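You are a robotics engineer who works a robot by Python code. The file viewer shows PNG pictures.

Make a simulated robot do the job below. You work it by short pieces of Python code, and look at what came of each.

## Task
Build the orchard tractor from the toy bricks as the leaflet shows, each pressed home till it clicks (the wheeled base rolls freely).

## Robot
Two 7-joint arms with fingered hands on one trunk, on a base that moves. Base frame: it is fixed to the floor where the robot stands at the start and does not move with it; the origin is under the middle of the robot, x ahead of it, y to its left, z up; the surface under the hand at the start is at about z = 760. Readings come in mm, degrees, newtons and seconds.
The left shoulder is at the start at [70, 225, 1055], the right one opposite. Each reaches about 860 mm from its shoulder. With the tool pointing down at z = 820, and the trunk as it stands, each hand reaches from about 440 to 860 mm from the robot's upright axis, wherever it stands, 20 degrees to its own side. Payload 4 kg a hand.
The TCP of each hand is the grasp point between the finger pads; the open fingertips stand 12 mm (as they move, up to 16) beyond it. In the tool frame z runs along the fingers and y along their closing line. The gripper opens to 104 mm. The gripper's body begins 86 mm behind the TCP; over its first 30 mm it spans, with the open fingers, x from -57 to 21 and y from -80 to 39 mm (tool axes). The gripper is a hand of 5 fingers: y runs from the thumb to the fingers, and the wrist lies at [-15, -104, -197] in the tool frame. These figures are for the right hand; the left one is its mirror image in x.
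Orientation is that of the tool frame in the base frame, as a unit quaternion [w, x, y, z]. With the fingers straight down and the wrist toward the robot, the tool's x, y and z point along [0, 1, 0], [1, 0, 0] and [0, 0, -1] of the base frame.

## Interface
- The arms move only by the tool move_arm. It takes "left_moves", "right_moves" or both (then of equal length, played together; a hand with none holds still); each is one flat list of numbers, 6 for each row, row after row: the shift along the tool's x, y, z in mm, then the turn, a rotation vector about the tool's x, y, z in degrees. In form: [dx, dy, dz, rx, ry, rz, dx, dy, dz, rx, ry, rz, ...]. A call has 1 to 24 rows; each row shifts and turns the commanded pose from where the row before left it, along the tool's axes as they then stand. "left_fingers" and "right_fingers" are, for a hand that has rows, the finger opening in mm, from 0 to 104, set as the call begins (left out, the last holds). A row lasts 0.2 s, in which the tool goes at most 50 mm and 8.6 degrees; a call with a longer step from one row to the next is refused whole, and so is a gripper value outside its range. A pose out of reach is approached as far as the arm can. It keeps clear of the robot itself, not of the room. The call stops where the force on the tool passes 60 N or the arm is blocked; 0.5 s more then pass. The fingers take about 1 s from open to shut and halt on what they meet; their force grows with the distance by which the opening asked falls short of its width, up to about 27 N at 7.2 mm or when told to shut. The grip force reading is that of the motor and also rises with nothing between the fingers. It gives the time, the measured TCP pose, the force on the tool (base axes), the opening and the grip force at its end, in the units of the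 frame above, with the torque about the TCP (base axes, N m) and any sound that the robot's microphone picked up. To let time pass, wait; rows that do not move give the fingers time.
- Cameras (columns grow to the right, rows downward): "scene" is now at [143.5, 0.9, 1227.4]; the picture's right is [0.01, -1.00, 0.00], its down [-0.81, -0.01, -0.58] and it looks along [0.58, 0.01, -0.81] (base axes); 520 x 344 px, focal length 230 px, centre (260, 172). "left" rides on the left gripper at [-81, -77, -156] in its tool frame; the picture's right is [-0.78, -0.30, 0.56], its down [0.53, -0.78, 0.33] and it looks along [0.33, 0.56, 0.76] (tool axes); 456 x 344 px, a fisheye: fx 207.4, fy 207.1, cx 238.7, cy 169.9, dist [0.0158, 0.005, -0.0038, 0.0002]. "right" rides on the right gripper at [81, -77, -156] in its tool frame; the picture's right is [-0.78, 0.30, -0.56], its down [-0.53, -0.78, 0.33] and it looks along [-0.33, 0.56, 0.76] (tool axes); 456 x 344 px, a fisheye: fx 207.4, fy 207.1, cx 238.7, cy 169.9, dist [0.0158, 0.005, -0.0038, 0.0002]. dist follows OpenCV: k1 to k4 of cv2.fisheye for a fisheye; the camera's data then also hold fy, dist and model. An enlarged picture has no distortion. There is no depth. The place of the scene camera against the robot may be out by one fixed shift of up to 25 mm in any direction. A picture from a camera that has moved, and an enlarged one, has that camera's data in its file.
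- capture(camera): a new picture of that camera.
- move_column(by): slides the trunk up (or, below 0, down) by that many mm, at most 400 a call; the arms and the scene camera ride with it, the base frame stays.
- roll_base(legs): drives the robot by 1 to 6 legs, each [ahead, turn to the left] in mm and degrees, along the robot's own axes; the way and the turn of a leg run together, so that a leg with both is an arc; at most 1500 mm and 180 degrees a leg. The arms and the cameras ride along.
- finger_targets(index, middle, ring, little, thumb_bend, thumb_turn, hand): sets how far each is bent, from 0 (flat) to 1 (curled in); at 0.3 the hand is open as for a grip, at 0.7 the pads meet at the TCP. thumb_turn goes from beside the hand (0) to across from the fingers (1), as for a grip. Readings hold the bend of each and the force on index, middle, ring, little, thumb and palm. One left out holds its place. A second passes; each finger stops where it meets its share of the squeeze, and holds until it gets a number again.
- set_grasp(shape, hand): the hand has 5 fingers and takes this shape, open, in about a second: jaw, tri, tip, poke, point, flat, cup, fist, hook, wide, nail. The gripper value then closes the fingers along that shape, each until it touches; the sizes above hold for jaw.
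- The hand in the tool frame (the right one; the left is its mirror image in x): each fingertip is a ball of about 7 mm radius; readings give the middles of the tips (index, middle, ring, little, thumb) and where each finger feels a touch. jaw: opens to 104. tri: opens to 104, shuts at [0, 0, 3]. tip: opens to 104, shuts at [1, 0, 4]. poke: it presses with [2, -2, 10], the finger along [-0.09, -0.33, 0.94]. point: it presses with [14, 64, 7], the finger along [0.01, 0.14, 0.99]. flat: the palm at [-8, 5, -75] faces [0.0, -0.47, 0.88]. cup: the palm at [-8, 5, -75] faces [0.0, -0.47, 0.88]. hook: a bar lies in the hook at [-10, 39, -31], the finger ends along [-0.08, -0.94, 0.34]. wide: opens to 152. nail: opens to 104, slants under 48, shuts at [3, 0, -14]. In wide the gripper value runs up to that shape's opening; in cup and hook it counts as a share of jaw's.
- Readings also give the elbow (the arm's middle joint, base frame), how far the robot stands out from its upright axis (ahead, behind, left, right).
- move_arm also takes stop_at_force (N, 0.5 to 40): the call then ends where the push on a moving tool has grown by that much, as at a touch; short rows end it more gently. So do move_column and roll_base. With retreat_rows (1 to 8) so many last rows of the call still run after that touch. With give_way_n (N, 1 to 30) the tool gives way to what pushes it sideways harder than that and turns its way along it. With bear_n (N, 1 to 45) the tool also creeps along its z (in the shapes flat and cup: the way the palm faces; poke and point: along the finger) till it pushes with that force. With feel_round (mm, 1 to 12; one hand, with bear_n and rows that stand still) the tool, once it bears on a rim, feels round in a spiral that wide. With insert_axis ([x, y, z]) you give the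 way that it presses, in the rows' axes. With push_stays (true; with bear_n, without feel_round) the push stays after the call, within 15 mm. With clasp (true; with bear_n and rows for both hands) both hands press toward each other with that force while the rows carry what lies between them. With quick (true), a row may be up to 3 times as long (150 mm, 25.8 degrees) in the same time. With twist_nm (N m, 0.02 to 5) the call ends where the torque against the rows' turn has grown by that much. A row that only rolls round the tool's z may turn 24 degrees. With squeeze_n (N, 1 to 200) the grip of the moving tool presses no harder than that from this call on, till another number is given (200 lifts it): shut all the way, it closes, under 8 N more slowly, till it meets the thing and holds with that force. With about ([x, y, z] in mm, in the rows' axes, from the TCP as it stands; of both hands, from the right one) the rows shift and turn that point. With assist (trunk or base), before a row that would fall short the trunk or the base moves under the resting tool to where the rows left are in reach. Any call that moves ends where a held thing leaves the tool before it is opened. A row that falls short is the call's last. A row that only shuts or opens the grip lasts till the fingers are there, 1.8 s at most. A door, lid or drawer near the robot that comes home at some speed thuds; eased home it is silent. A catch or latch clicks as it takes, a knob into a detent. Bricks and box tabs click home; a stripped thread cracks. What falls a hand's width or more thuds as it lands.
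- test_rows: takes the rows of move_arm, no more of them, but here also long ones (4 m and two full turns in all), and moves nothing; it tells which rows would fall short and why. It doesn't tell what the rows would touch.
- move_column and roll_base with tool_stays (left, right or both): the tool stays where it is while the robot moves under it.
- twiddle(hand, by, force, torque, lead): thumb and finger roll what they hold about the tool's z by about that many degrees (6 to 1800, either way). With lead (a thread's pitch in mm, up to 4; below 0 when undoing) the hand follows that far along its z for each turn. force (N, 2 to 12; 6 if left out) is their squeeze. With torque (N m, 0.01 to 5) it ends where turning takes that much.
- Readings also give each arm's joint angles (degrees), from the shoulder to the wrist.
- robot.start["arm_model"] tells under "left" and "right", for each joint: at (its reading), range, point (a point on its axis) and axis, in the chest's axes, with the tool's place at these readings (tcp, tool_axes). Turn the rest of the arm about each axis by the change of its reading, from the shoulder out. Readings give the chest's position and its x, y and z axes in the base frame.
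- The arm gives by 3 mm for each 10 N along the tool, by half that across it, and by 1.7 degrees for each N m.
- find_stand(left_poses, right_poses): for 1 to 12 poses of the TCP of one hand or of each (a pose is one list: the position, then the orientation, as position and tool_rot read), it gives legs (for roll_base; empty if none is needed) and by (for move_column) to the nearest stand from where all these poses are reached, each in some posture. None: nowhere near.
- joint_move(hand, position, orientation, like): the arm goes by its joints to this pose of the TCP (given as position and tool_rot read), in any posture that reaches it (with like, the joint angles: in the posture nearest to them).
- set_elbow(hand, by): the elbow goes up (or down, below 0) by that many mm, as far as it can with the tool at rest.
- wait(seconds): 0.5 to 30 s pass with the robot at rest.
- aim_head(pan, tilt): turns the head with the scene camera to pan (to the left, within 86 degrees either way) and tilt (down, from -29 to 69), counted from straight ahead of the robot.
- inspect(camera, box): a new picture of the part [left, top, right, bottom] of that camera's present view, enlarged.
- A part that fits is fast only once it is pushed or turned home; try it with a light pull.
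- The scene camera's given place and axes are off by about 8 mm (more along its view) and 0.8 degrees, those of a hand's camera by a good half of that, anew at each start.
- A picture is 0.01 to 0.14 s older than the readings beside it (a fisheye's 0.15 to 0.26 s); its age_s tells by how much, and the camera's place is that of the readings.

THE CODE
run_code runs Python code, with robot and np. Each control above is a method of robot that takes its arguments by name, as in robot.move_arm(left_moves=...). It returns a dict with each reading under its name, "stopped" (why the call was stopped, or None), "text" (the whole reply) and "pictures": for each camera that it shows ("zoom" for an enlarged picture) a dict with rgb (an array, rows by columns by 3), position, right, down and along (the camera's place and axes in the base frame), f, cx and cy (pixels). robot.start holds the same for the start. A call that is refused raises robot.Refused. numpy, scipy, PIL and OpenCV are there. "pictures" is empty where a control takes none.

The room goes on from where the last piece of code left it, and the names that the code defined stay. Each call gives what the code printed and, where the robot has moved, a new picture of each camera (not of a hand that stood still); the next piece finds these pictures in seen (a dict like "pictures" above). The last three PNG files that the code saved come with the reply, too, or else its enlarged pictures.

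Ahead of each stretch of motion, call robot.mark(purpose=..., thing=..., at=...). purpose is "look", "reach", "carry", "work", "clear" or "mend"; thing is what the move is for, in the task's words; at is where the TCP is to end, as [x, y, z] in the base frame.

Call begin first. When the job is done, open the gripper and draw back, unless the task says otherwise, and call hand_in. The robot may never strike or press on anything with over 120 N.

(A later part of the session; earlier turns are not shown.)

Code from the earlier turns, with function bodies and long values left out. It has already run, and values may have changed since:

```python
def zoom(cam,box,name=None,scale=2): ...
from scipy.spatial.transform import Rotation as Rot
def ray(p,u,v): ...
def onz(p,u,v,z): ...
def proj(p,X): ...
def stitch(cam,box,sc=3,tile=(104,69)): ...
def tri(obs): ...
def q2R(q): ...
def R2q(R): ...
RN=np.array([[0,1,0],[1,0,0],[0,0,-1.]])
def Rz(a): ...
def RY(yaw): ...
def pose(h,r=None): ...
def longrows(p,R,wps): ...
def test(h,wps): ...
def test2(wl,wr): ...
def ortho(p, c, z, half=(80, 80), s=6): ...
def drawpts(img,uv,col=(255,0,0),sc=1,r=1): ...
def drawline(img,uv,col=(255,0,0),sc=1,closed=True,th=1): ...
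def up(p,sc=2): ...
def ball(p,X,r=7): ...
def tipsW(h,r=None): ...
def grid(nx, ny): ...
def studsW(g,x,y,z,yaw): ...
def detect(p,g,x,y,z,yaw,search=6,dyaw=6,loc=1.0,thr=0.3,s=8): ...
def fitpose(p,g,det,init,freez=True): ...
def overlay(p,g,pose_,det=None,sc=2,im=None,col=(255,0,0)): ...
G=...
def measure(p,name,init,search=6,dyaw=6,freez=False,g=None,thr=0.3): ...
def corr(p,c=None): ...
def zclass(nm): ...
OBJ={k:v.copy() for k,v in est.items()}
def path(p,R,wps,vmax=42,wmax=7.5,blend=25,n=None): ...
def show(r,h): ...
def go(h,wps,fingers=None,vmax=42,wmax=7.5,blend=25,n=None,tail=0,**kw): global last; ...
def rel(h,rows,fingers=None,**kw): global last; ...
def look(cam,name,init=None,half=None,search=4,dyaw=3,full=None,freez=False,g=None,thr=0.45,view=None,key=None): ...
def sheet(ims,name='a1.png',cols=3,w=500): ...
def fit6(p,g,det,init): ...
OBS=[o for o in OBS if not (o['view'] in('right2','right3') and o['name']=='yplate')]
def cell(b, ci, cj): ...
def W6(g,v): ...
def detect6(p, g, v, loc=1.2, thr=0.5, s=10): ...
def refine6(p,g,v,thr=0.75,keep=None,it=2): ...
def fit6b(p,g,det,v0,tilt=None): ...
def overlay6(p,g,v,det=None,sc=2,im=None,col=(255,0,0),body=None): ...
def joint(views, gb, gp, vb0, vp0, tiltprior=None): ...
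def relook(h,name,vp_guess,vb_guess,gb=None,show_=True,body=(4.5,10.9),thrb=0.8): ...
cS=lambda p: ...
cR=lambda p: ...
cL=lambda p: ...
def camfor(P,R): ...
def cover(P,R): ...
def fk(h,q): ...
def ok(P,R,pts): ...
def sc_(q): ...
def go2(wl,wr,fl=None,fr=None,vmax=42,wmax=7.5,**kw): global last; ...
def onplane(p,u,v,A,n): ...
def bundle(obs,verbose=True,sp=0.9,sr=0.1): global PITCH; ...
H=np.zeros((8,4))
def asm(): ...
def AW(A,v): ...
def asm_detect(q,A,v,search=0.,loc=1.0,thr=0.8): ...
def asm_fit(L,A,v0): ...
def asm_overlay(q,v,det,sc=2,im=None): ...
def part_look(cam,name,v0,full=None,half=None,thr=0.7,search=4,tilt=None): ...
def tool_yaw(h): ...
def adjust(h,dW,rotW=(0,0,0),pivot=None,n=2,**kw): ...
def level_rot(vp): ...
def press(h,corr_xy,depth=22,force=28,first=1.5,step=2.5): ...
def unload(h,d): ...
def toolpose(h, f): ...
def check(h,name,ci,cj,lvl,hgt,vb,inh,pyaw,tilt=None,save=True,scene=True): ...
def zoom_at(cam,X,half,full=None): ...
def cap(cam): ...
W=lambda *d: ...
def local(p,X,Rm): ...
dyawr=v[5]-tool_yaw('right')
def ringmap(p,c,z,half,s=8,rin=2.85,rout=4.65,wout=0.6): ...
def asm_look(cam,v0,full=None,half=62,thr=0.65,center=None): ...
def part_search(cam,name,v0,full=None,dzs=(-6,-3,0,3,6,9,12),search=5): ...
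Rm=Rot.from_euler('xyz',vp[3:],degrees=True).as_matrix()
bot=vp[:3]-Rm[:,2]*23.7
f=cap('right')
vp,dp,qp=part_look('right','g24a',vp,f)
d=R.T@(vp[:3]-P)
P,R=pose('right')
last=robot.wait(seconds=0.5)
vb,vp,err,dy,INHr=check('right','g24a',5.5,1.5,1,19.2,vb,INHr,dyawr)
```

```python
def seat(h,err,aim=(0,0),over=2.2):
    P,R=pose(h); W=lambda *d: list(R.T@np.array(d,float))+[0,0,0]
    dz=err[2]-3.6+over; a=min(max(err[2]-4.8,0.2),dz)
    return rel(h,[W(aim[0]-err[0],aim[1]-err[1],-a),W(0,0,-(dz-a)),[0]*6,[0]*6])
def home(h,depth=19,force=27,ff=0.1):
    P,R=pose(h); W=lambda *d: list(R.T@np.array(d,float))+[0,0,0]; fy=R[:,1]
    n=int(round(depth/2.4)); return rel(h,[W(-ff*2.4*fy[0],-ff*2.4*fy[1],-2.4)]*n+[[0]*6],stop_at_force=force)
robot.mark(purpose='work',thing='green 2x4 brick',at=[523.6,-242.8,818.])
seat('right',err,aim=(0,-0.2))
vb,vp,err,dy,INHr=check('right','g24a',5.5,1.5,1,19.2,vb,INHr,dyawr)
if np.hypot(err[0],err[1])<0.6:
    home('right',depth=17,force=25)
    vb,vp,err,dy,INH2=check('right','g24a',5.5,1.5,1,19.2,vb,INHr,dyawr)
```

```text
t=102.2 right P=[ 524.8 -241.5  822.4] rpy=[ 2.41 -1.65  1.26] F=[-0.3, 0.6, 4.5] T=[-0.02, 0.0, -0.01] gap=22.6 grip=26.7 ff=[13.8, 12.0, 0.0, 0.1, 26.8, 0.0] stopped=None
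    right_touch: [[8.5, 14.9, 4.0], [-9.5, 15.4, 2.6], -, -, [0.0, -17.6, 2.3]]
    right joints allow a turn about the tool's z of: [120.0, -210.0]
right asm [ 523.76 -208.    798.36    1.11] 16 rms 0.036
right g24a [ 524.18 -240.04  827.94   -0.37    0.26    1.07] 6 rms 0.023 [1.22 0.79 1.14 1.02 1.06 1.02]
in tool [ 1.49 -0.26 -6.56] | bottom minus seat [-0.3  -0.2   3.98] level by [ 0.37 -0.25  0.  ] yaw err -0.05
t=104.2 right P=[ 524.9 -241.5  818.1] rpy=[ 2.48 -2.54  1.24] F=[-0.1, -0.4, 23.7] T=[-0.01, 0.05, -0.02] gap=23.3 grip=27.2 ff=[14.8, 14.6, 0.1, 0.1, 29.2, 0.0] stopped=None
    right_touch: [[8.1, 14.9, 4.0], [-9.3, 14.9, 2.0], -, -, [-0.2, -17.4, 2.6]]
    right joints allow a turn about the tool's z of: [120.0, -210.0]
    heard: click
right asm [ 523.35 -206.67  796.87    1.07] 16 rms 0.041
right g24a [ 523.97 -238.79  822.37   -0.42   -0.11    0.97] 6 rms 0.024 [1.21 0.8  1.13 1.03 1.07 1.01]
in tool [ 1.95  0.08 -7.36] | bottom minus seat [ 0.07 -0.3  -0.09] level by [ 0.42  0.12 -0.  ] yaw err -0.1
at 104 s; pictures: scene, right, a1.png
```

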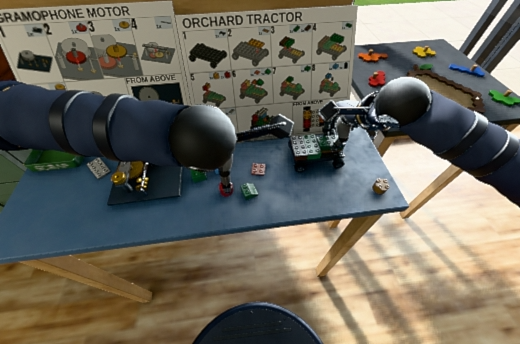

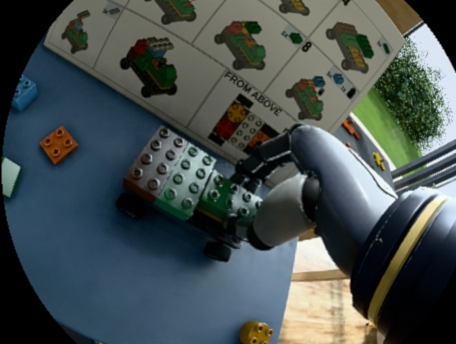

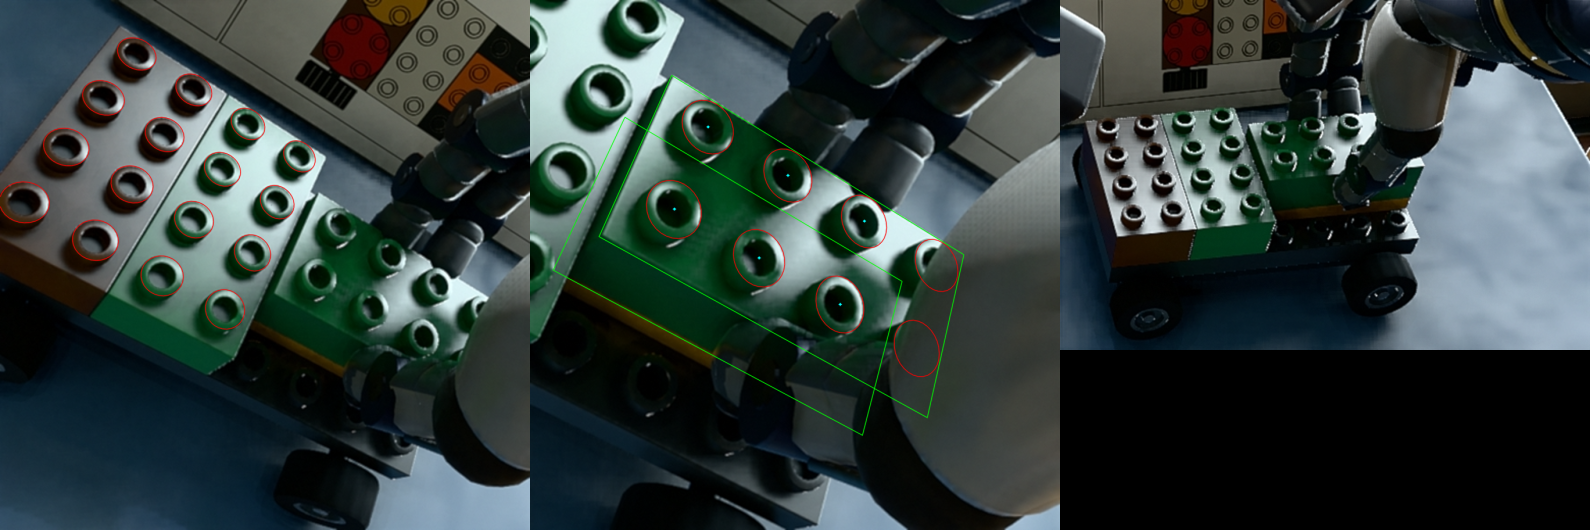

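```python
H[4:8,1:3]=4
def release(h,force,opening):
    P,R=pose(h); d=force*0.62; fy=R[:,1]; u=R.T@np.array([0.1*d*fy[0],0.1*d*fy[1],d])
    rel(h,[list(u*0.55)+[0,0,0],list(u*0.45)+[0,0,0]])
    rel(h,[[0,0,0,0,0,0]],fingers=opening)
    assert max(last[h+'_finger forces'])<1.0
robot.mark(purpose='clear',thing='green 2x4 brick',at=[524.,-243.,865.])
release('right',23.7,46)
fl=cap('left'); Pl,Rl=toolpose('left',fl)
v,det,q=part_look('left','red',OBJ['red'],fl,tilt=np.array([0,0,0.2])); d=Rl.T@(v[:3]-Pl); print('in tool',d,v[5]-tool_yaw('left'))
Pl,Rl=pose('left'); Pr,Rr=pose('right'); o=OBJ['yround']
tl=Pl+Rl@(d-[-0.8,-0.5,-6.8]); wl=[(tl+[0,0,25],RY(v[5])),(tl,RY(v[5]))]
wr=[(Pr+[0,-3,45],Rr),(np.array([440,-325,860.]),RY(60)),(np.array([o[0],o[1],820.]),RY(o[3]+90))]
def plan2(wl,wr,vmax=42):
    Pl,Rl=pose('left'); Pr,Rr=pose('right')
    n=max(len(path(Pl,Rl,wl,vmax)),len(path(Pr,Rr,wr,vmax)))
    t=robot.test_rows(left_moves=longrows(Pl,Rl,path(Pl,Rl,wl,n=n)),right_moves=longrows(Pr,Rr,path(Pr,Rr,wr,n=n)))['text']; print(n,t.split('\n')[0]); return t.startswith('every')
def go2(wl,wr,fl=None,fr=None,vmax=42,wmax=7.5,tail=1,**kw):
    global last
    Pl,Rl=pose('left');Pr,Rr=pose('right')
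    n=max(len(path(Pl,Rl,wl,vmax,wmax)),len(path(Pr,Rr,wr,vmax,wmax)))
    a=dict(left_moves=longrows(Pl,Rl,path(Pl,Rl,wl,vmax,wmax,n=n))+[0.]*6*tail,right_moves=longrows(Pr,Rr,path(Pr,Rr,wr,vmax,wmax,n=n))+[0.]*6*tail)
    if fl is not None:a['left_fingers']=float(fl)
    if fr is not None:a['right_fingers']=float(fr)
    last=robot.move_arm(**a,**kw); show(last,'left'); show(last,'right'); return last
def show(r,h):
    P,R=pose(h,r); e=Rot.from_matrix(R@RN.T).as_euler('xyz',degrees=True)
    print(f"t={r['t']} {h} P={P} rpy={e} F={r[h+'_wrist_force']} T={r[h+'_torque']} gap={r[h+'_finger_gap']} ff={r[h+'_finger forces']} elbowz={r[h+'_elbow'][2]} stopped={r['stopped']}")
    known=('t:','left','right','trunk','robot x','stands','chest','head','stopped')
    for l in r['text'].split('\n'):
        if not l.startswith(known) or l.startswith(h+'_touch') or 'short' in l: print('   ',l)
if plan2(wl,wr):
    robot.mark(purpose='reach',thing='red round brick',at=[float(x) for x in tl])
    go2(wl,wr,fl=46)
    fl=cap('left'); Pl,Rl=toolpose('left',fl)
    v,det,q=part_look('left','red',v,fl,tilt=np.array([0,0,0.2])); d=Rl.T@(v[:3]-Pl); print('in tool',d,v[5]-tool_yaw('left'))
    fr=cap('right'); Pr,Rr=toolpose('right',fr)
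    v2,det2,q2=part_look('right','yround',o,fr,tilt=np.array([0,0,0.2])); print('in tool',Rr.T@(v2[:3]-Pr),v2[5]-tool_yaw('right'))
    sheet([overlay6(q,G['red'],v,det),overlay6(q2,G['red'],v2,det2)],w=500)
```

```text
t=105.1 right P=[ 524.3 -243.1  819. ] rpy=[ 2.33 -1.57  1.26] F=[1.9, -0.1, 0.3] T=[0.0, -0.04, -0.01] gap=22.4 grip=27.4 ff=[13.8, 12.5, 0.0, 0.1, 26.2, 0.0] stopped=None
    right_touch: [[8.3, 14.6, 4.7], [-8.7, 15.0, 3.7], -, -, [-0.5, -16.8, 3.1]]
    right joints allow a turn about the tool's z of: [120.0, -210.0]
t=106.6 right P=[ 524.1 -243.3  818.5] rpy=[ 2.33 -1.57  1.26] F=[0.3, -0.3, 0.2] T=[0.0, 0.0, -0.03] gap=46.0 grip=0.1 ff=[0.1, 0.0, 0.1, 0.1, 0.0, 0.1] stopped=None
    right joints allow a turn about the tool's z of: [120.0, -210.0]
left red [439.12  24.07 784.63   0.06  -0.03  10.93] 4 rms 0.01 [1.1  1.03 1.03 1.05]
in tool [ 2.1   1.03 59.45] -0.5128336162828795
14 every row is in reach
t=109.7 left P=[440.6  26.3 779.2] rpy=[ 0.03  0.32 10.87] F=[0.0, -0.8, 0.2] T=[0.01, 0.0, 0.05] gap=44.5 ff=[0.0, 0.0, 0.1, 0.0, 0.1, 0.1] elbowz=1018.7 stopped=None
t=109.7 right P=[ 408.5 -335.7  819.7] rpy=[-0.32 -0.26 79.56] F=[0.2, 0.6, -0.3] T=[-0.02, 0.02, -0.01] gap=46.0 ff=[0.1, 0.0, 0.0, 0.1, 0.0, 0.0] elbowz=1023.0 stopped=None
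left red [439.8   23.64 784.3    0.11   0.04  11.07] 4 rms 0.012 [1.05 0.95 0.96 0.88]
in tool [-1.17 -0.73 -5.69] 0.20149246538337806
right yround [ 405.28 -340.5   784.55    0.      0.    -14.33] 0 rms nan []
in tool [ 1.03 -4.67 34.04] -93.88593926037184
at 110 s; pictures: scene, right, left, a1.png
```

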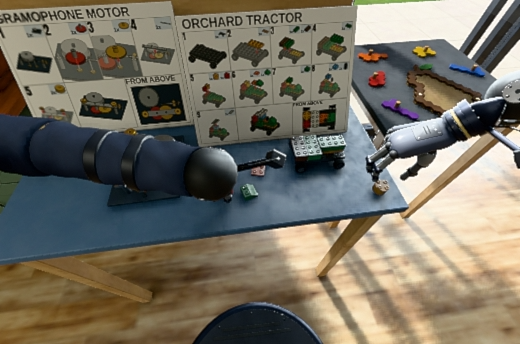

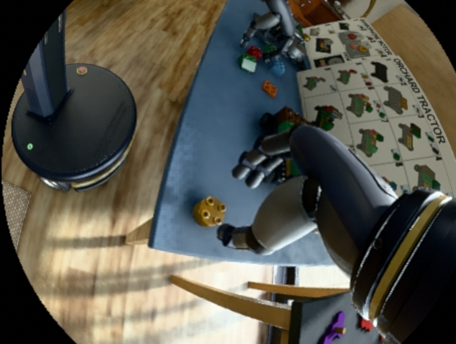

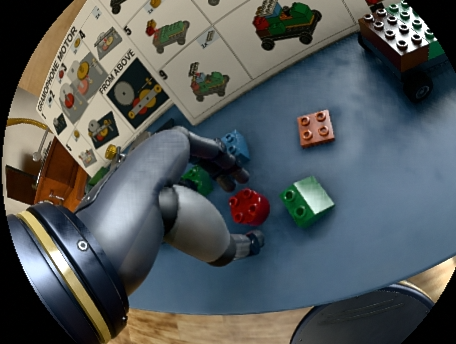

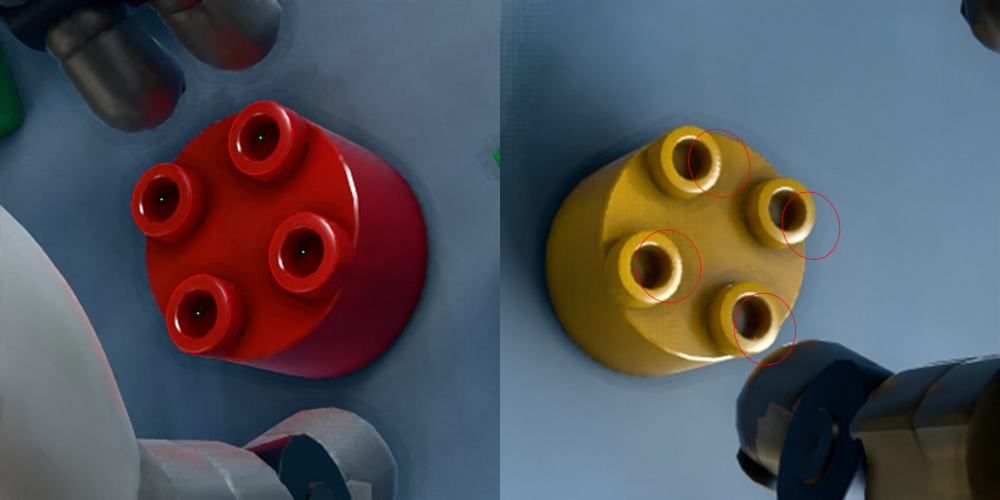

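```python
rel('left',[[0,0,0.9,0,0,0],[0]*6,[0]*6,[0]*6,[0]*6],fingers=0,squeeze_n=22)
print(last['left_fingertips'])
fl=cap('left'); Pl,Rl=toolpose('left',fl)
v,det,q=part_look('left','red',v,fl); INHl=Rl.T@(v[:3]-Pl); dyawl=v[5]-tool_yaw('left'); print('in tool',INHl,dyawl)
fr=cap('right'); Pr,Rr=toolpose('right',fr)
v2,det2,q2=part_look('right','yround',o,fr,tilt=np.array([0,0,0.2]),search=8); print('in tool',Rr.T@(v2[:3]-Pr),v2[5]-tool_yaw('right'))
OBS.append(dict(cam='right',p=q2['raw'],name='yround',det=det2,view='right6'))
for nm in ['orange','slope']: look('right',nm,full=fr,search=8,view='right6',thr=0.7)
vb,db,qb=asm_look('scene',[523.5,-208,797,1.1])
sheet([overlay6(q,G['red'],v,det),overlay6(q2,G['red'],v2,det2)],w=500)
```

```text
t=111.8 left P=[440.6  25.7 776.6] rpy=[ 0.03  0.32 10.87] F=[-0.2, -0.6, 0.2] T=[0.01, 0.03, 0.0] gap=24.5 ff=[7.1, 5.9, 0.1, 0.0, 13.4, 0.1] elbowz=1018.9 stopped=None
    left_touch: [[-7.5, 14.0, 3.2], [7.2, 12.9, 3.4], -, -, [-0.4, -16.0, 3.6]]
[[-9.1, 18.6, 4.2], [9.7, 17.5, 2.1], [24.9, -7.5, -63.0], [35.7, -6.1, -69.3], [-0.2, -21.7, 3.3]]
left red [439.24  25.65 785.34   1.51   0.81  11.26] 4 rms 0.003 [1.05 0.92 1.04 0.92]
in tool [-1.34 -0.84 -9.03] 0.3838661712596956
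right yround [ 408.08 -337.89  785.     -0.04   -0.09  -10.61] 4 rms 0.013 [1.13 1.09 0.99 1.  ]
in tool [-1.61 -1.28 33.4 ] -90.17402302440563
right orange [493.17 -57.17 772.05 -11.81] [-0.74 -0.56  0.    0.43] 4 0.016
right slope [426.29 -21.79 784.55  17.91] [-0.63 -0.65  0.   -0.72] 2 0.041
scene asm [ 522.76 -209.07  797.71    1.13] 26 rms 0.055
at 112 s; pictures: scene, left, a1.png
```

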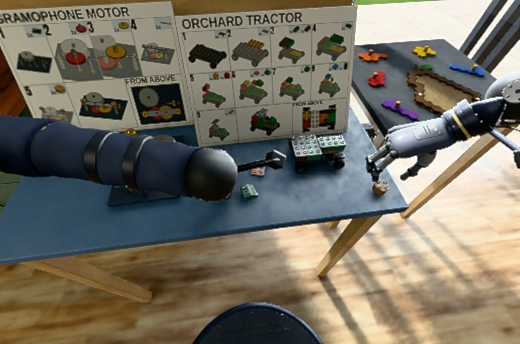

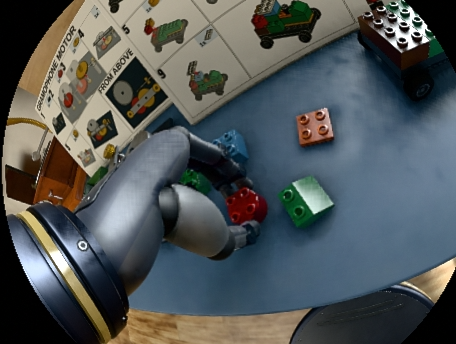

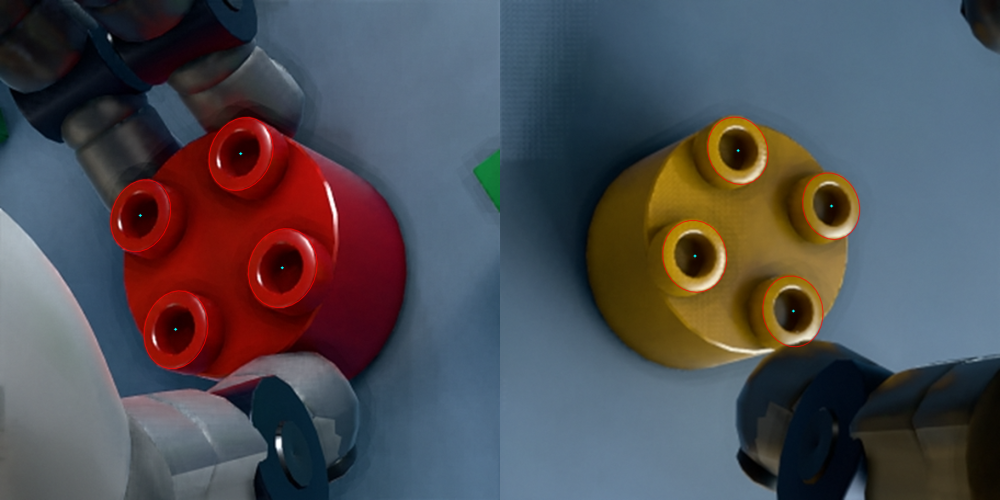

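```python
robot.mark(purpose='mend',thing='red round brick',at=[440.,26.,779.5])
rel('left',[[0]*6,[0]*6,[0,0,-2.6,0,0,0]],fingers=36)
rel('left',[[0]*6],fingers=0,squeeze_n=22)
INHl=np.array([-1.3,-0.8,-6.5])
b=vb.copy(); b[2]=796.8; T=cell(b,0.5,0.5)
Rt=RY(b[3]-0.3); tg=T+[0,0,19.2-4.5+11+23.7]-Rt@INHl; print(tg)
Pl,Rl=pose('left')
wl=[(Pl+[0,0,50],Rl),(np.array([470,-60,865.]),RY(5)),(tg+[0,4,18],Rt),(tg,Rt)]
print(robot.test_rows(left_moves=longrows(Pl,Rl,path(Pl,Rl,wl)))['text'][:100])
robot.mark(purpose='carry',thing='red round brick',at=[float(x) for x in tg])
go('left',wl,vmax=35,blend=15,tail=2)
vb,vp,err,dy,INHl=check('left','red',0.5,0.5,3,19.2,b,INHl,0.3)
```

```text
t=113.5 left P=[440.6  26.  780.1] rpy=[ 0.03  0.32 10.87] F=[-0.5, 0.2, 0.5] T=[0.04, 0.03, 0.01] gap=37.0 ff=[0.1, 0.1, 0.0, 0.1, 0.0, 0.1] elbowz=1019.6 stopped=None
t=114.6 left P=[440.7  26.1 780.1] rpy=[ 0.03  0.32 10.87] F=[-1.0, 1.1, -0.4] T=[-0.01, 0.01, 0.01] gap=26.9 ff=[5.9, 3.6, 0.0, 0.1, 10.1, 0.0] elbowz=1019.6 stopped=None
    left_touch: [[-7.0, 13.6, 3.7], [6.4, 13.7, 3.6], -, -, [-1.6, -15.9, 2.5]]
[ 506.6  -160.09  839.7 ]
every row is in reach
left fingertips at the last pose, as now bent (base frame): [[525.0, -168.0, 8
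t=117.2 left P=[ 506.2 -160.2  838.9] rpy=[ 0.24 -0.41  0.81] F=[-0.1, -0.7, 0.2] T=[-0.01, 0.05, 0.01] gap=20.9 ff=[11.1, 9.2, 0.0, 0.1, 20.2, 0.0] elbowz=1052.1 stopped=None
    left_touch: [[-7.3, 14.4, 4.4], [7.2, 13.4, 3.6], -, -, [-1.0, -16.2, 2.9]]
left asm [ 521.15 -209.33  797.73    1.16] 20 rms 0.058
left red [ 504.56 -161.46  844.1     2.19    0.3     1.1 ] 4 rms 0.014 [1.06 1.05 1.09 1.01]
in tool [-1.17 -1.46 -5.52] | bottom minus seat [0.23 1.1  7.99] level by [-2.18 -0.34  0.  ] yaw err -0.06
at 117 s; pictures: scene, left, a1.png
```

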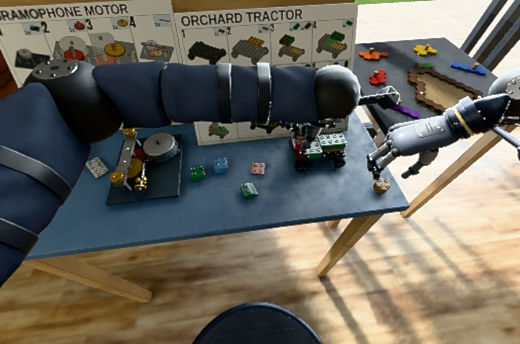

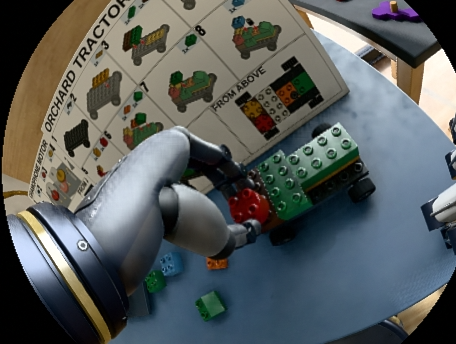

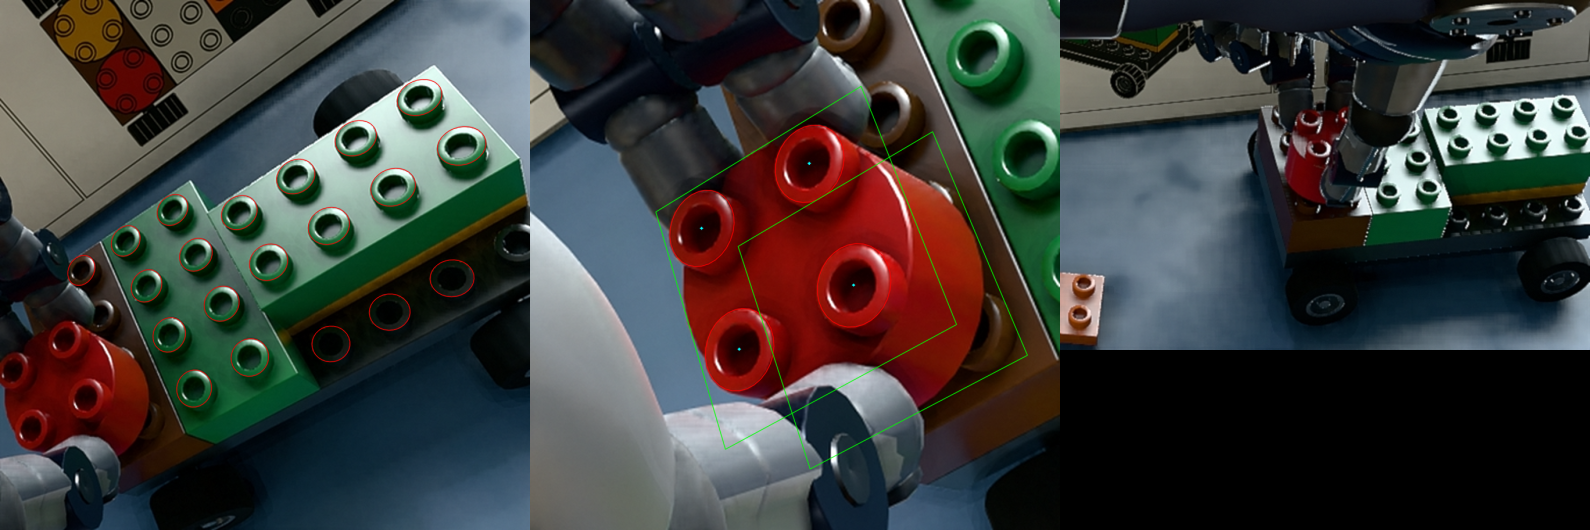

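```python
def seat(h,err,vp,hgt,dy=0,aim=(0,0),over=1.5,lev=0.7):
    f=cap(h); Pc,R=toolpose(h,f); P,R=pose(h)
    n_=Rot.from_euler('xyz',vp[3:],degrees=True).as_matrix()[:,2]; piv=vp[:3]-n_*(hgt+4.5)-Pc+P
    Q=Rot.from_rotvec(level_rot(vp)*lev+[0,0,-dy],degrees=True).as_matrix()
    dz=err[2]-3.8+over; a=min(max(err[2]-5.2,0.0),dz)
    P1=piv+Q@(P-piv)+[aim[0]-err[0],aim[1]-err[1],-a]
    wps=[(P1,Q@R),(P1-[0,0,dz-a],Q@R)]
    if a>5: wps.insert(0,((P+P1)/2+[(P1-P)[0]*.3,(P1-P)[1]*.3,0],Q@R))
    return rel(h,longrows(P,R,wps)+[0.]*12)
robot.mark(purpose='work',thing='red round brick',at=[506.,-161.,831.])
seat('left',err,vp,19.2,dy)
vb,vp,err,dy,INHl=check('left','red',0.5,0.5,3,19.2,vb,INHl,0.3)
if np.hypot(err[0],err[1])<0.7:
    home('left',depth=14.5,force=21)
    vb,vp,err,dy,INH2=check('left','red',0.5,0.5,3,19.2,vb,INHl,0.3)
```

```text
t=118.1 left P=[ 504.7 -160.4  833.9] rpy=[-1.47 -0.8   0.98] F=[0.5, -0.4, 0.5] T=[-0.01, -0.04, 0.0] gap=20.9 ff=[11.2, 9.1, 0.0, 0.0, 20.3, 0.0] elbowz=1049.3 stopped=None
    left_touch: [[-6.7, 14.0, 3.1], [6.3, 13.0, 3.7], -, -, [-0.3, -16.6, 3.3]]
left asm [ 521.86 -207.62  797.41    1.06] 21 rms 0.064
left red [ 504.73 -160.08  839.29    0.6    -0.12    1.47] 4 rms 0.006 [1.06 1.05 1.09 1.  ]
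in tool [-1.06 -1.06 -6.  ] | bottom minus seat [-0.2   0.09  3.48] level by [-0.61  0.11  0.  ] yaw err 0.41
t=119.9 left P=[ 505.  -161.1  830.9] rpy=[-1.79 -1.28  0.99] F=[3.3, -0.6, 16.2] T=[-0.01, 0.05, 0.04] gap=20.9 ff=[14.5, 12.6, 0.1, 0.0, 22.4, 0.0] elbowz=1038.6 stopped=None
    left_touch: [[-7.8, 14.7, 4.1], [6.3, 14.9, 3.7], -, -, [-0.5, -15.3, 2.6]]
    heard: click
left asm [ 522.92 -209.73  797.12    1.07] 20 rms 0.058
left red [ 506.09 -162.04  835.19    0.43    0.47    1.38] 4 rms 0.007 [1.06 1.04 1.08 1.  ]
in tool [-1.53 -0.37 -7.04] | bottom minus seat [-0.14  0.17 -0.32] level by [-0.42 -0.48  0.  ] yaw err 0.31
at 120 s; pictures: scene, left, a1.png
```

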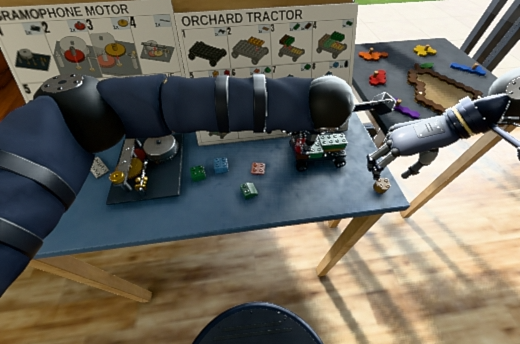

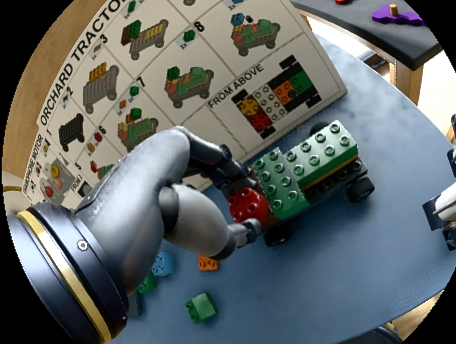

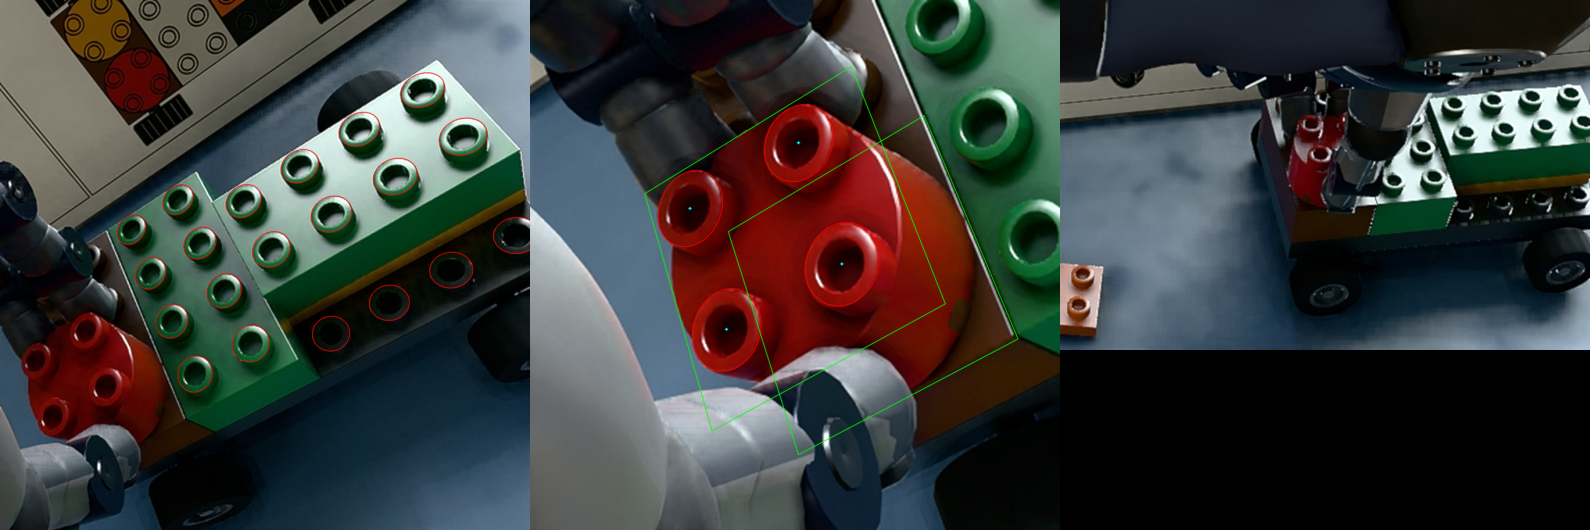

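```python
H[0:2,0:2]=6
robot.mark(purpose='clear',thing='red round brick',at=[460.,170.,890.])
release('left',16.2,44)
fr=cap('right'); Pr,Rr=toolpose('right',fr)
v2,det2,q2=part_look('right','yround',v2,fr,tilt=np.array([0,0,0.2])); d=Rr.T@(v2[:3]-Pr); print('in tool',d)
Pl,Rl=pose('left'); Pr,Rr=pose('right')
tr=Pr+Rr@(d-[1.2,-0.8,-6.8]); Rt=RY(v2[5]+90)
wr=[(tr+[0,0,15],Rt),(tr,Rt)]; wl=[(Pl+[0,3,48],Rl),(np.array([480,20,890.]),RY(8)),(np.array([460,170,890.]),RY(10))]
if plan2(wl,wr):
    robot.mark(purpose='reach',thing='yellow round brick',at=[float(x) for x in tr])
    go2(wl,wr,tail=1)
    fr=cap('right'); Pr,Rr=toolpose('right',fr)
    v2,det2,q2=part_look('right','yround',v2,fr,tilt=np.array([0,0,0.2])); d=Rr.T@(v2[:3]-Pr); print('in tool',d)
    rel('right',[list(d-[1.2,-0.8,-6.8])+[0,0,0]]+[[0]*6]*4,fingers=0,squeeze_n=22)
    fr=cap('right'); Pr,Rr=toolpose('right',fr)
    v2,det2,q2=part_look('right','yround',v2,fr); INHr=Rr.T@(v2[:3]-Pr); dyawr=v2[5]-tool_yaw('right'); print('in tool',INHr,dyawr)
    sheet([overlay6(q2,G['red'],v2,det2)],w=500)
```

```text
t=120.7 left P=[ 506.1 -159.7  830.1] rpy=[-1.39 -0.88  0.98] F=[2.2, 0.0, 2.9] T=[-0.01, 0.0, 0.03] gap=20.8 ff=[13.1, 10.9, 0.0, 0.0, 20.9, 0.0] elbowz=1039.0 stopped=None
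    left_touch: [[-8.1, 14.0, 4.4], [6.6, 14.4, 3.9], -, -, [-1.3, -16.1, 3.1]]
t=122.2 left P=[ 503.9 -160.7  831.5] rpy=[-1.38 -0.88  0.82] F=[0.0, -0.6, 0.0] T=[0.01, -0.01, 0.02] gap=45.2 ff=[0.1, 0.0, 0.0, 0.1, 0.0, 0.0] elbowz=1037.1 stopped=None
right yround [ 409.08 -337.62  786.36   -0.02   -0.1   -10.6 ] 4 rms 0.014 [1.13 1.09 0.98 1.  ]
in tool [-1.36 -1.05 33.43]
12 every row is in reach
t=125.2 left P=[461.1 170.6 890.2] rpy=[-0.15  0.18  9.98] F=[0.1, 0.6, 0.5] T=[-0.03, 0.04, 0.03] gap=44.6 ff=[0.1, 0.0, 0.1, 0.1, 0.1, 0.0] elbowz=1055.2 stopped=None
t=125.2 right P=[ 411.9 -336.6  779.7] rpy=[ 0.22  0.13 79.56] F=[-0.4, 0.8, -0.2] T=[0.02, 0.05, 0.0] gap=46.0 ff=[0.0, 0.0, 0.0, 0.0, 0.0, 0.0] elbowz=1010.7 stopped=None
right yround [ 407.44 -337.76  786.04   -0.17   -0.05  -10.42] 4 rms 0.019 [1.04 0.99 0.98 0.97]
in tool [ 2.   -1.76 -7.22]
t=126.7 right P=[ 411.6 -337.4  781. ] rpy=[ 0.22  0.13 79.56] F=[-0.3, 0.0, -0.1] T=[0.0, 0.01, 0.02] gap=24.7 ff=[0.6, 0.9, 0.0, 0.0, 1.2, 0.0] elbowz=1010.7 stopped=None
    right_touch: [[7.7, 10.9, 3.6], [-5.1, 11.6, 4.6], -, -, [0.4, -18.5, 3.1]]
right yround [ 408.08 -339.62  785.89   -0.7    -0.34  -10.22] 4 rms 0.005 [1.05 0.99 0.98 0.98]
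in tool [ 1.03 -2.36 -6.67] -89.78188304790498
at 127 s; pictures: scene, right, left, a1.png
```

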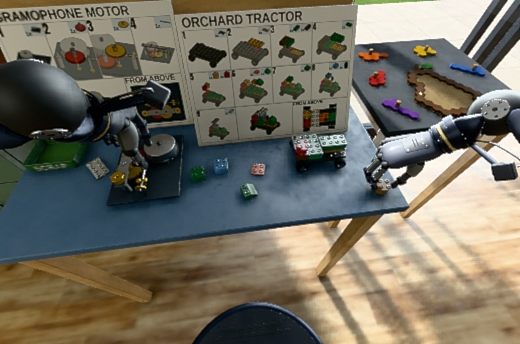

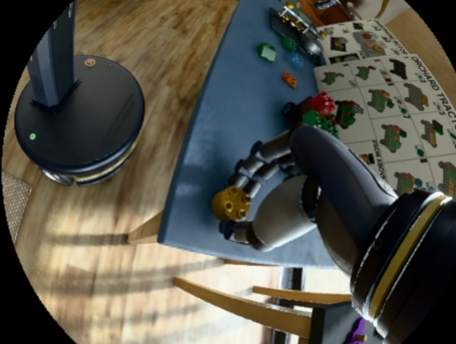

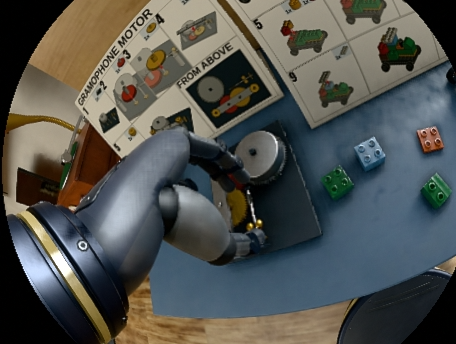

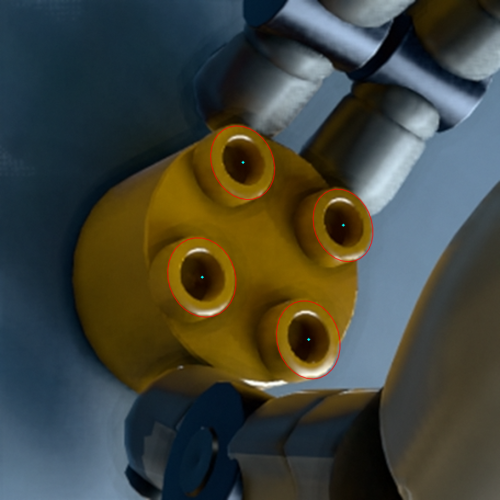

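```python
vb,db,qb=asm_look('scene',vb)
b=vb.copy(); b[2]=797.5; T=cell(b,0.5,2.5); INHr=np.array([1.0,-1.5,-6.7])
Rt=RY(b[3]+90-0.2); tg=T+[4.5,0,19.2-4.5+13+23.7]-Rt@INHr; print(tg)
Pr,Rr=pose('right')
wr=[(Pr+[0,0,45],Rr),(np.array([480,-255,875.]),RY(86)),(tg+[2,0,32],Rt),(tg,Rt)]
print(robot.test_rows(right_moves=longrows(Pr,Rr,path(Pr,Rr,wr)))['text'][:100])
robot.mark(purpose='carry',thing='yellow round brick',at=[float(x) for x in tg])
rows=[0.]*6+longrows(Pr,Rr,path(Pr,Rr,wr,vmax=35,blend=14))+[0.]*12
rel('right',rows)
vb,vp,err,dy,INHr=check('right','yround',0.5,2.5,3,19.2,b,INHr,dyawr)
```

```text
scene asm [ 522.66 -210.99  797.79    1.16] 23 rms 0.063
[ 543.16 -161.16  842.2 ]
every row is in reach
right fingertips at the last pose, as now bent (base frame): [[533.0, -143.0, 
t=129.6 right P=[ 541.4 -161.1  839.8] rpy=[ 0.    0.11 90.69] F=[-0.2, 0.4, -0.2] T=[-0.01, 0.01, 0.03] gap=21.4 ff=[8.4, 7.7, 0.0, 0.0, 13.8, 0.1] elbowz=941.9 stopped=None
    right_touch: [[8.3, 13.2, 4.5], [-6.0, 11.5, 5.3], -, -, [0.9, -16.9, 3.2]]
right asm [ 522.2  -210.5   797.29    1.1 ] 23 rms 0.08
right yround [ 539.26 -162.98  845.84   -1.77   -1.54    1.91] 4 rms 0.026 [0.95 0.98 0.97 0.96]
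in tool [ 2.13 -1.92 -6.79] | bottom minus seat [ 2.64 -1.49 10.16] level by [ 1.71  1.59 -0.  ] yaw err 0.81
at 130 s; pictures: scene, right, a1.png
```

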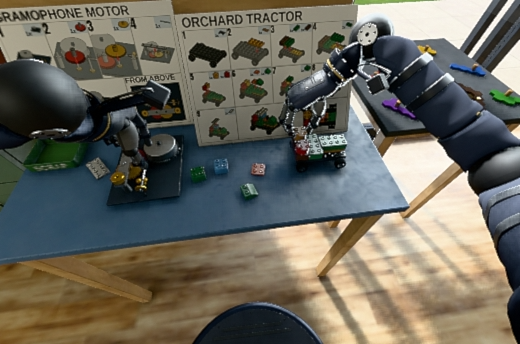

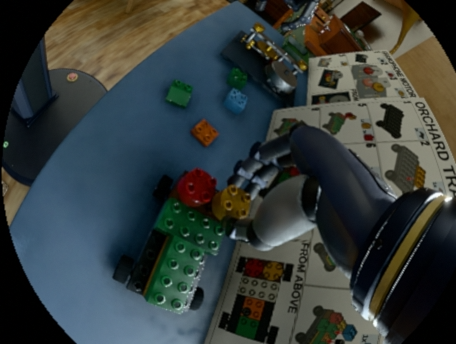

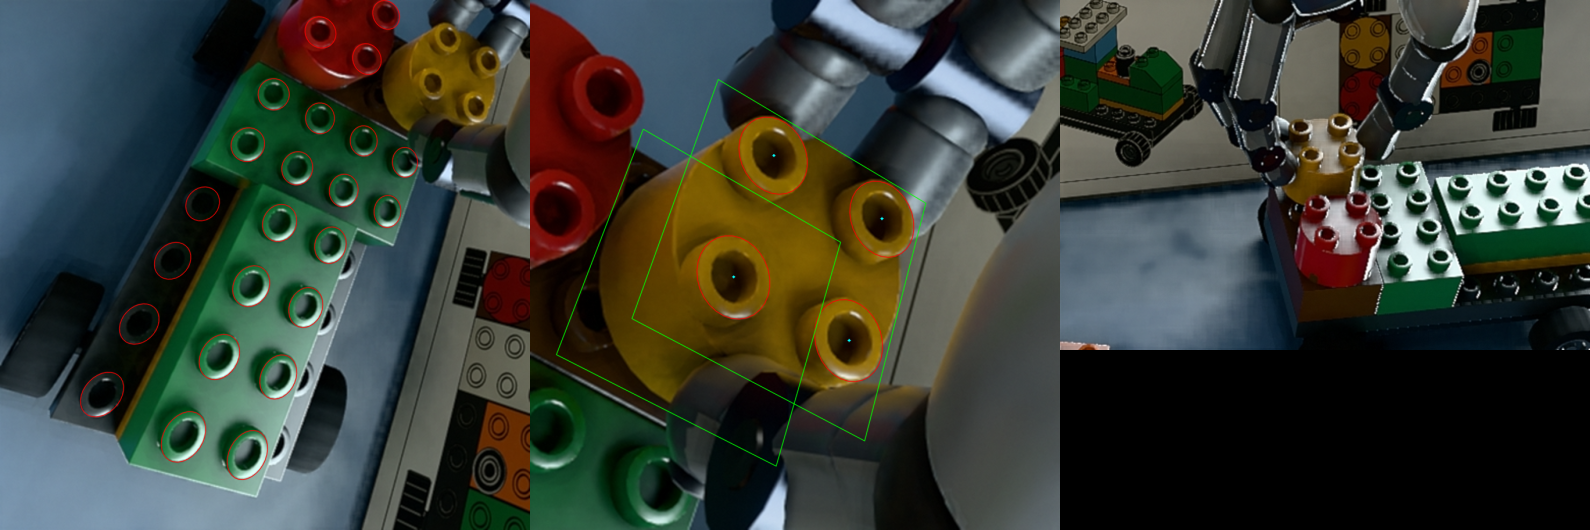

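```python
robot.mark(purpose='work',thing='yellow round brick',at=[538.5,-160.,829.])
seat('right',err,vp,19.2,dy,aim=(0.2,0))
vb,vp,err,dy,INHr=check('right','yround',0.5,2.5,3,19.2,vb,INHr,dyawr)
if np.hypot(err[0],err[1])<0.7:
    home('right',depth=12,force=18,ff=0.05)
    vb,vp,err,dy,INH2=check('right','yround',0.5,2.5,3,19.2,vb,INHr,dyawr)
```

```text
t=130.8 right P=[ 540.9 -160.3  835.5] rpy=[ 0.8  -1.03 89.99] F=[-0.8, 0.6, 3.9] T=[-0.04, 0.02, 0.04] gap=20.8 ff=[12.6, 9.6, 0.0, 0.0, 20.7, 0.0] elbowz=934.8 stopped=None
    right_touch: [[8.1, 13.7, 4.0], [-6.2, 12.2, 5.7], -, -, [1.2, -16.6, 2.9]]
right asm [ 521.21 -211.62  798.32    1.14] 22 rms 0.083
right yround [ 536.82 -161.97  841.     -1.43   -0.55    1.31] 4 rms 0.011 [0.97 0.99 1.01 0.97]
in tool [ 2.3  -1.25 -6.88] | bottom minus seat [0.81 0.75 4.29] level by [ 1.42  0.58 -0.  ] yaw err 0.17
at 131 s; pictures: scene, right, a1.png
```

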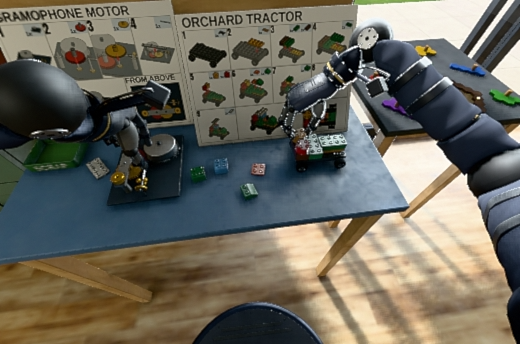

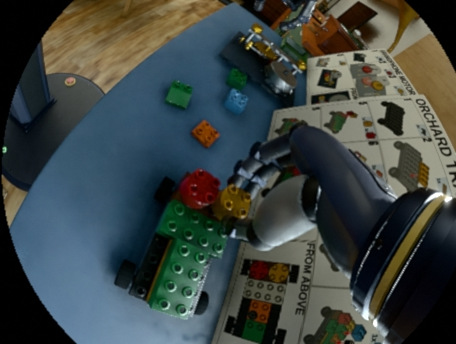

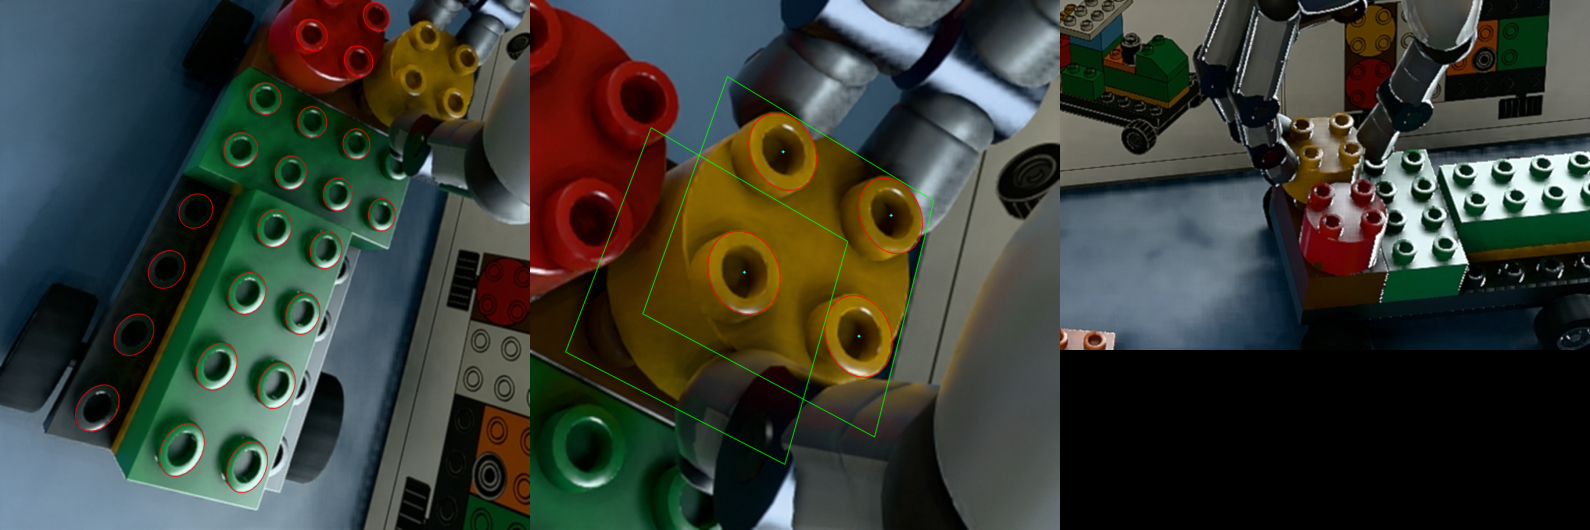

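```python
def reseat(h,err,vp,hgt,dy=0,force=4,lev=0.7):
    f=cap(h); Pc,R=toolpose(h,f); P,R=pose(h)
    n_=Rot.from_euler('xyz',vp[3:],degrees=True).as_matrix()[:,2]; piv=vp[:3]-n_*(hgt+4.5)-Pc+P
    Q=Rot.from_rotvec(level_rot(vp)*lev+[0,0,-dy],degrees=True).as_matrix(); up_=force*0.62+0.4
    P1=piv+Q@(P-piv)+[-err[0],-err[1],up_]
    return rel(h,longrows(P,R,[(P+[0,0,up_],R),(P1,Q@R),(P1-[0,0,2.4],Q@R)])+[0.]*12)
reseat('right',err,vp,19.2,dy,force=3.9)
vb,vp,err,dy,INHr=check('right','yround',0.5,2.5,3,19.2,vb,INHr,dyawr)
if np.hypot(err[0],err[1])<0.7:
    home('right',depth=12,force=18,ff=0.05)
    vb,vp,err,dy,INH2=check('right','yround',0.5,2.5,3,19.2,vb,INHr,dyawr)
```

```text
t=132.4 right P=[ 540.4 -160.3  834.9] rpy=[ 1.27 -2.06 89.52] F=[0.4, -0.7, 2.0] T=[0.0, 0.02, 0.02] gap=22.0 ff=[11.8, 9.2, 0.0, 0.0, 18.2, 0.0] elbowz=931.5 stopped=None
    right_touch: [[7.2, 13.0, 4.3], [-5.9, 11.7, 5.7], -, -, [0.2, -17.4, 3.2]]
right asm [ 521.97 -211.09  798.66    1.51] 22 rms 0.078
right yround [ 536.53 -163.28  840.76    0.22   -0.12    0.78] 4 rms 0.013 [0.95 0.99 1.02 0.98]
in tool [ 2.53 -1.51 -6.73] | bottom minus seat [-0.12 -0.51  3.7 ] level by [-0.22  0.12  0.  ] yaw err -0.73
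t=133.7 right P=[ 539.5 -161.1  830.5] rpy=[ 1.04 -2.4  89.63] F=[0.7, 0.4, 17.0] T=[-0.08, -0.02, 0.0] gap=20.0 ff=[13.9, 13.1, 0.0, 0.1, 23.0, 0.0] elbowz=930.0 stopped=None
    right_touch: [[7.1, 13.3, 3.6], [-5.7, 13.6, 6.1], -, -, [0.8, -17.2, 2.4]]
    heard: click
right asm [ 522.68 -210.41  798.14    1.51] 22 rms 0.085
right yround [ 537.06 -162.19  836.82   -1.08   -0.42    0.78] 4 rms 0.015 [0.98 1.   1.   0.96]
in tool [ 2.76 -1.01 -7.46] | bottom minus seat [-0.16 -0.63  0.29] level by [ 1.08  0.44 -0.  ] yaw err -0.73
at 134 s; pictures: scene, right, a1.png
```

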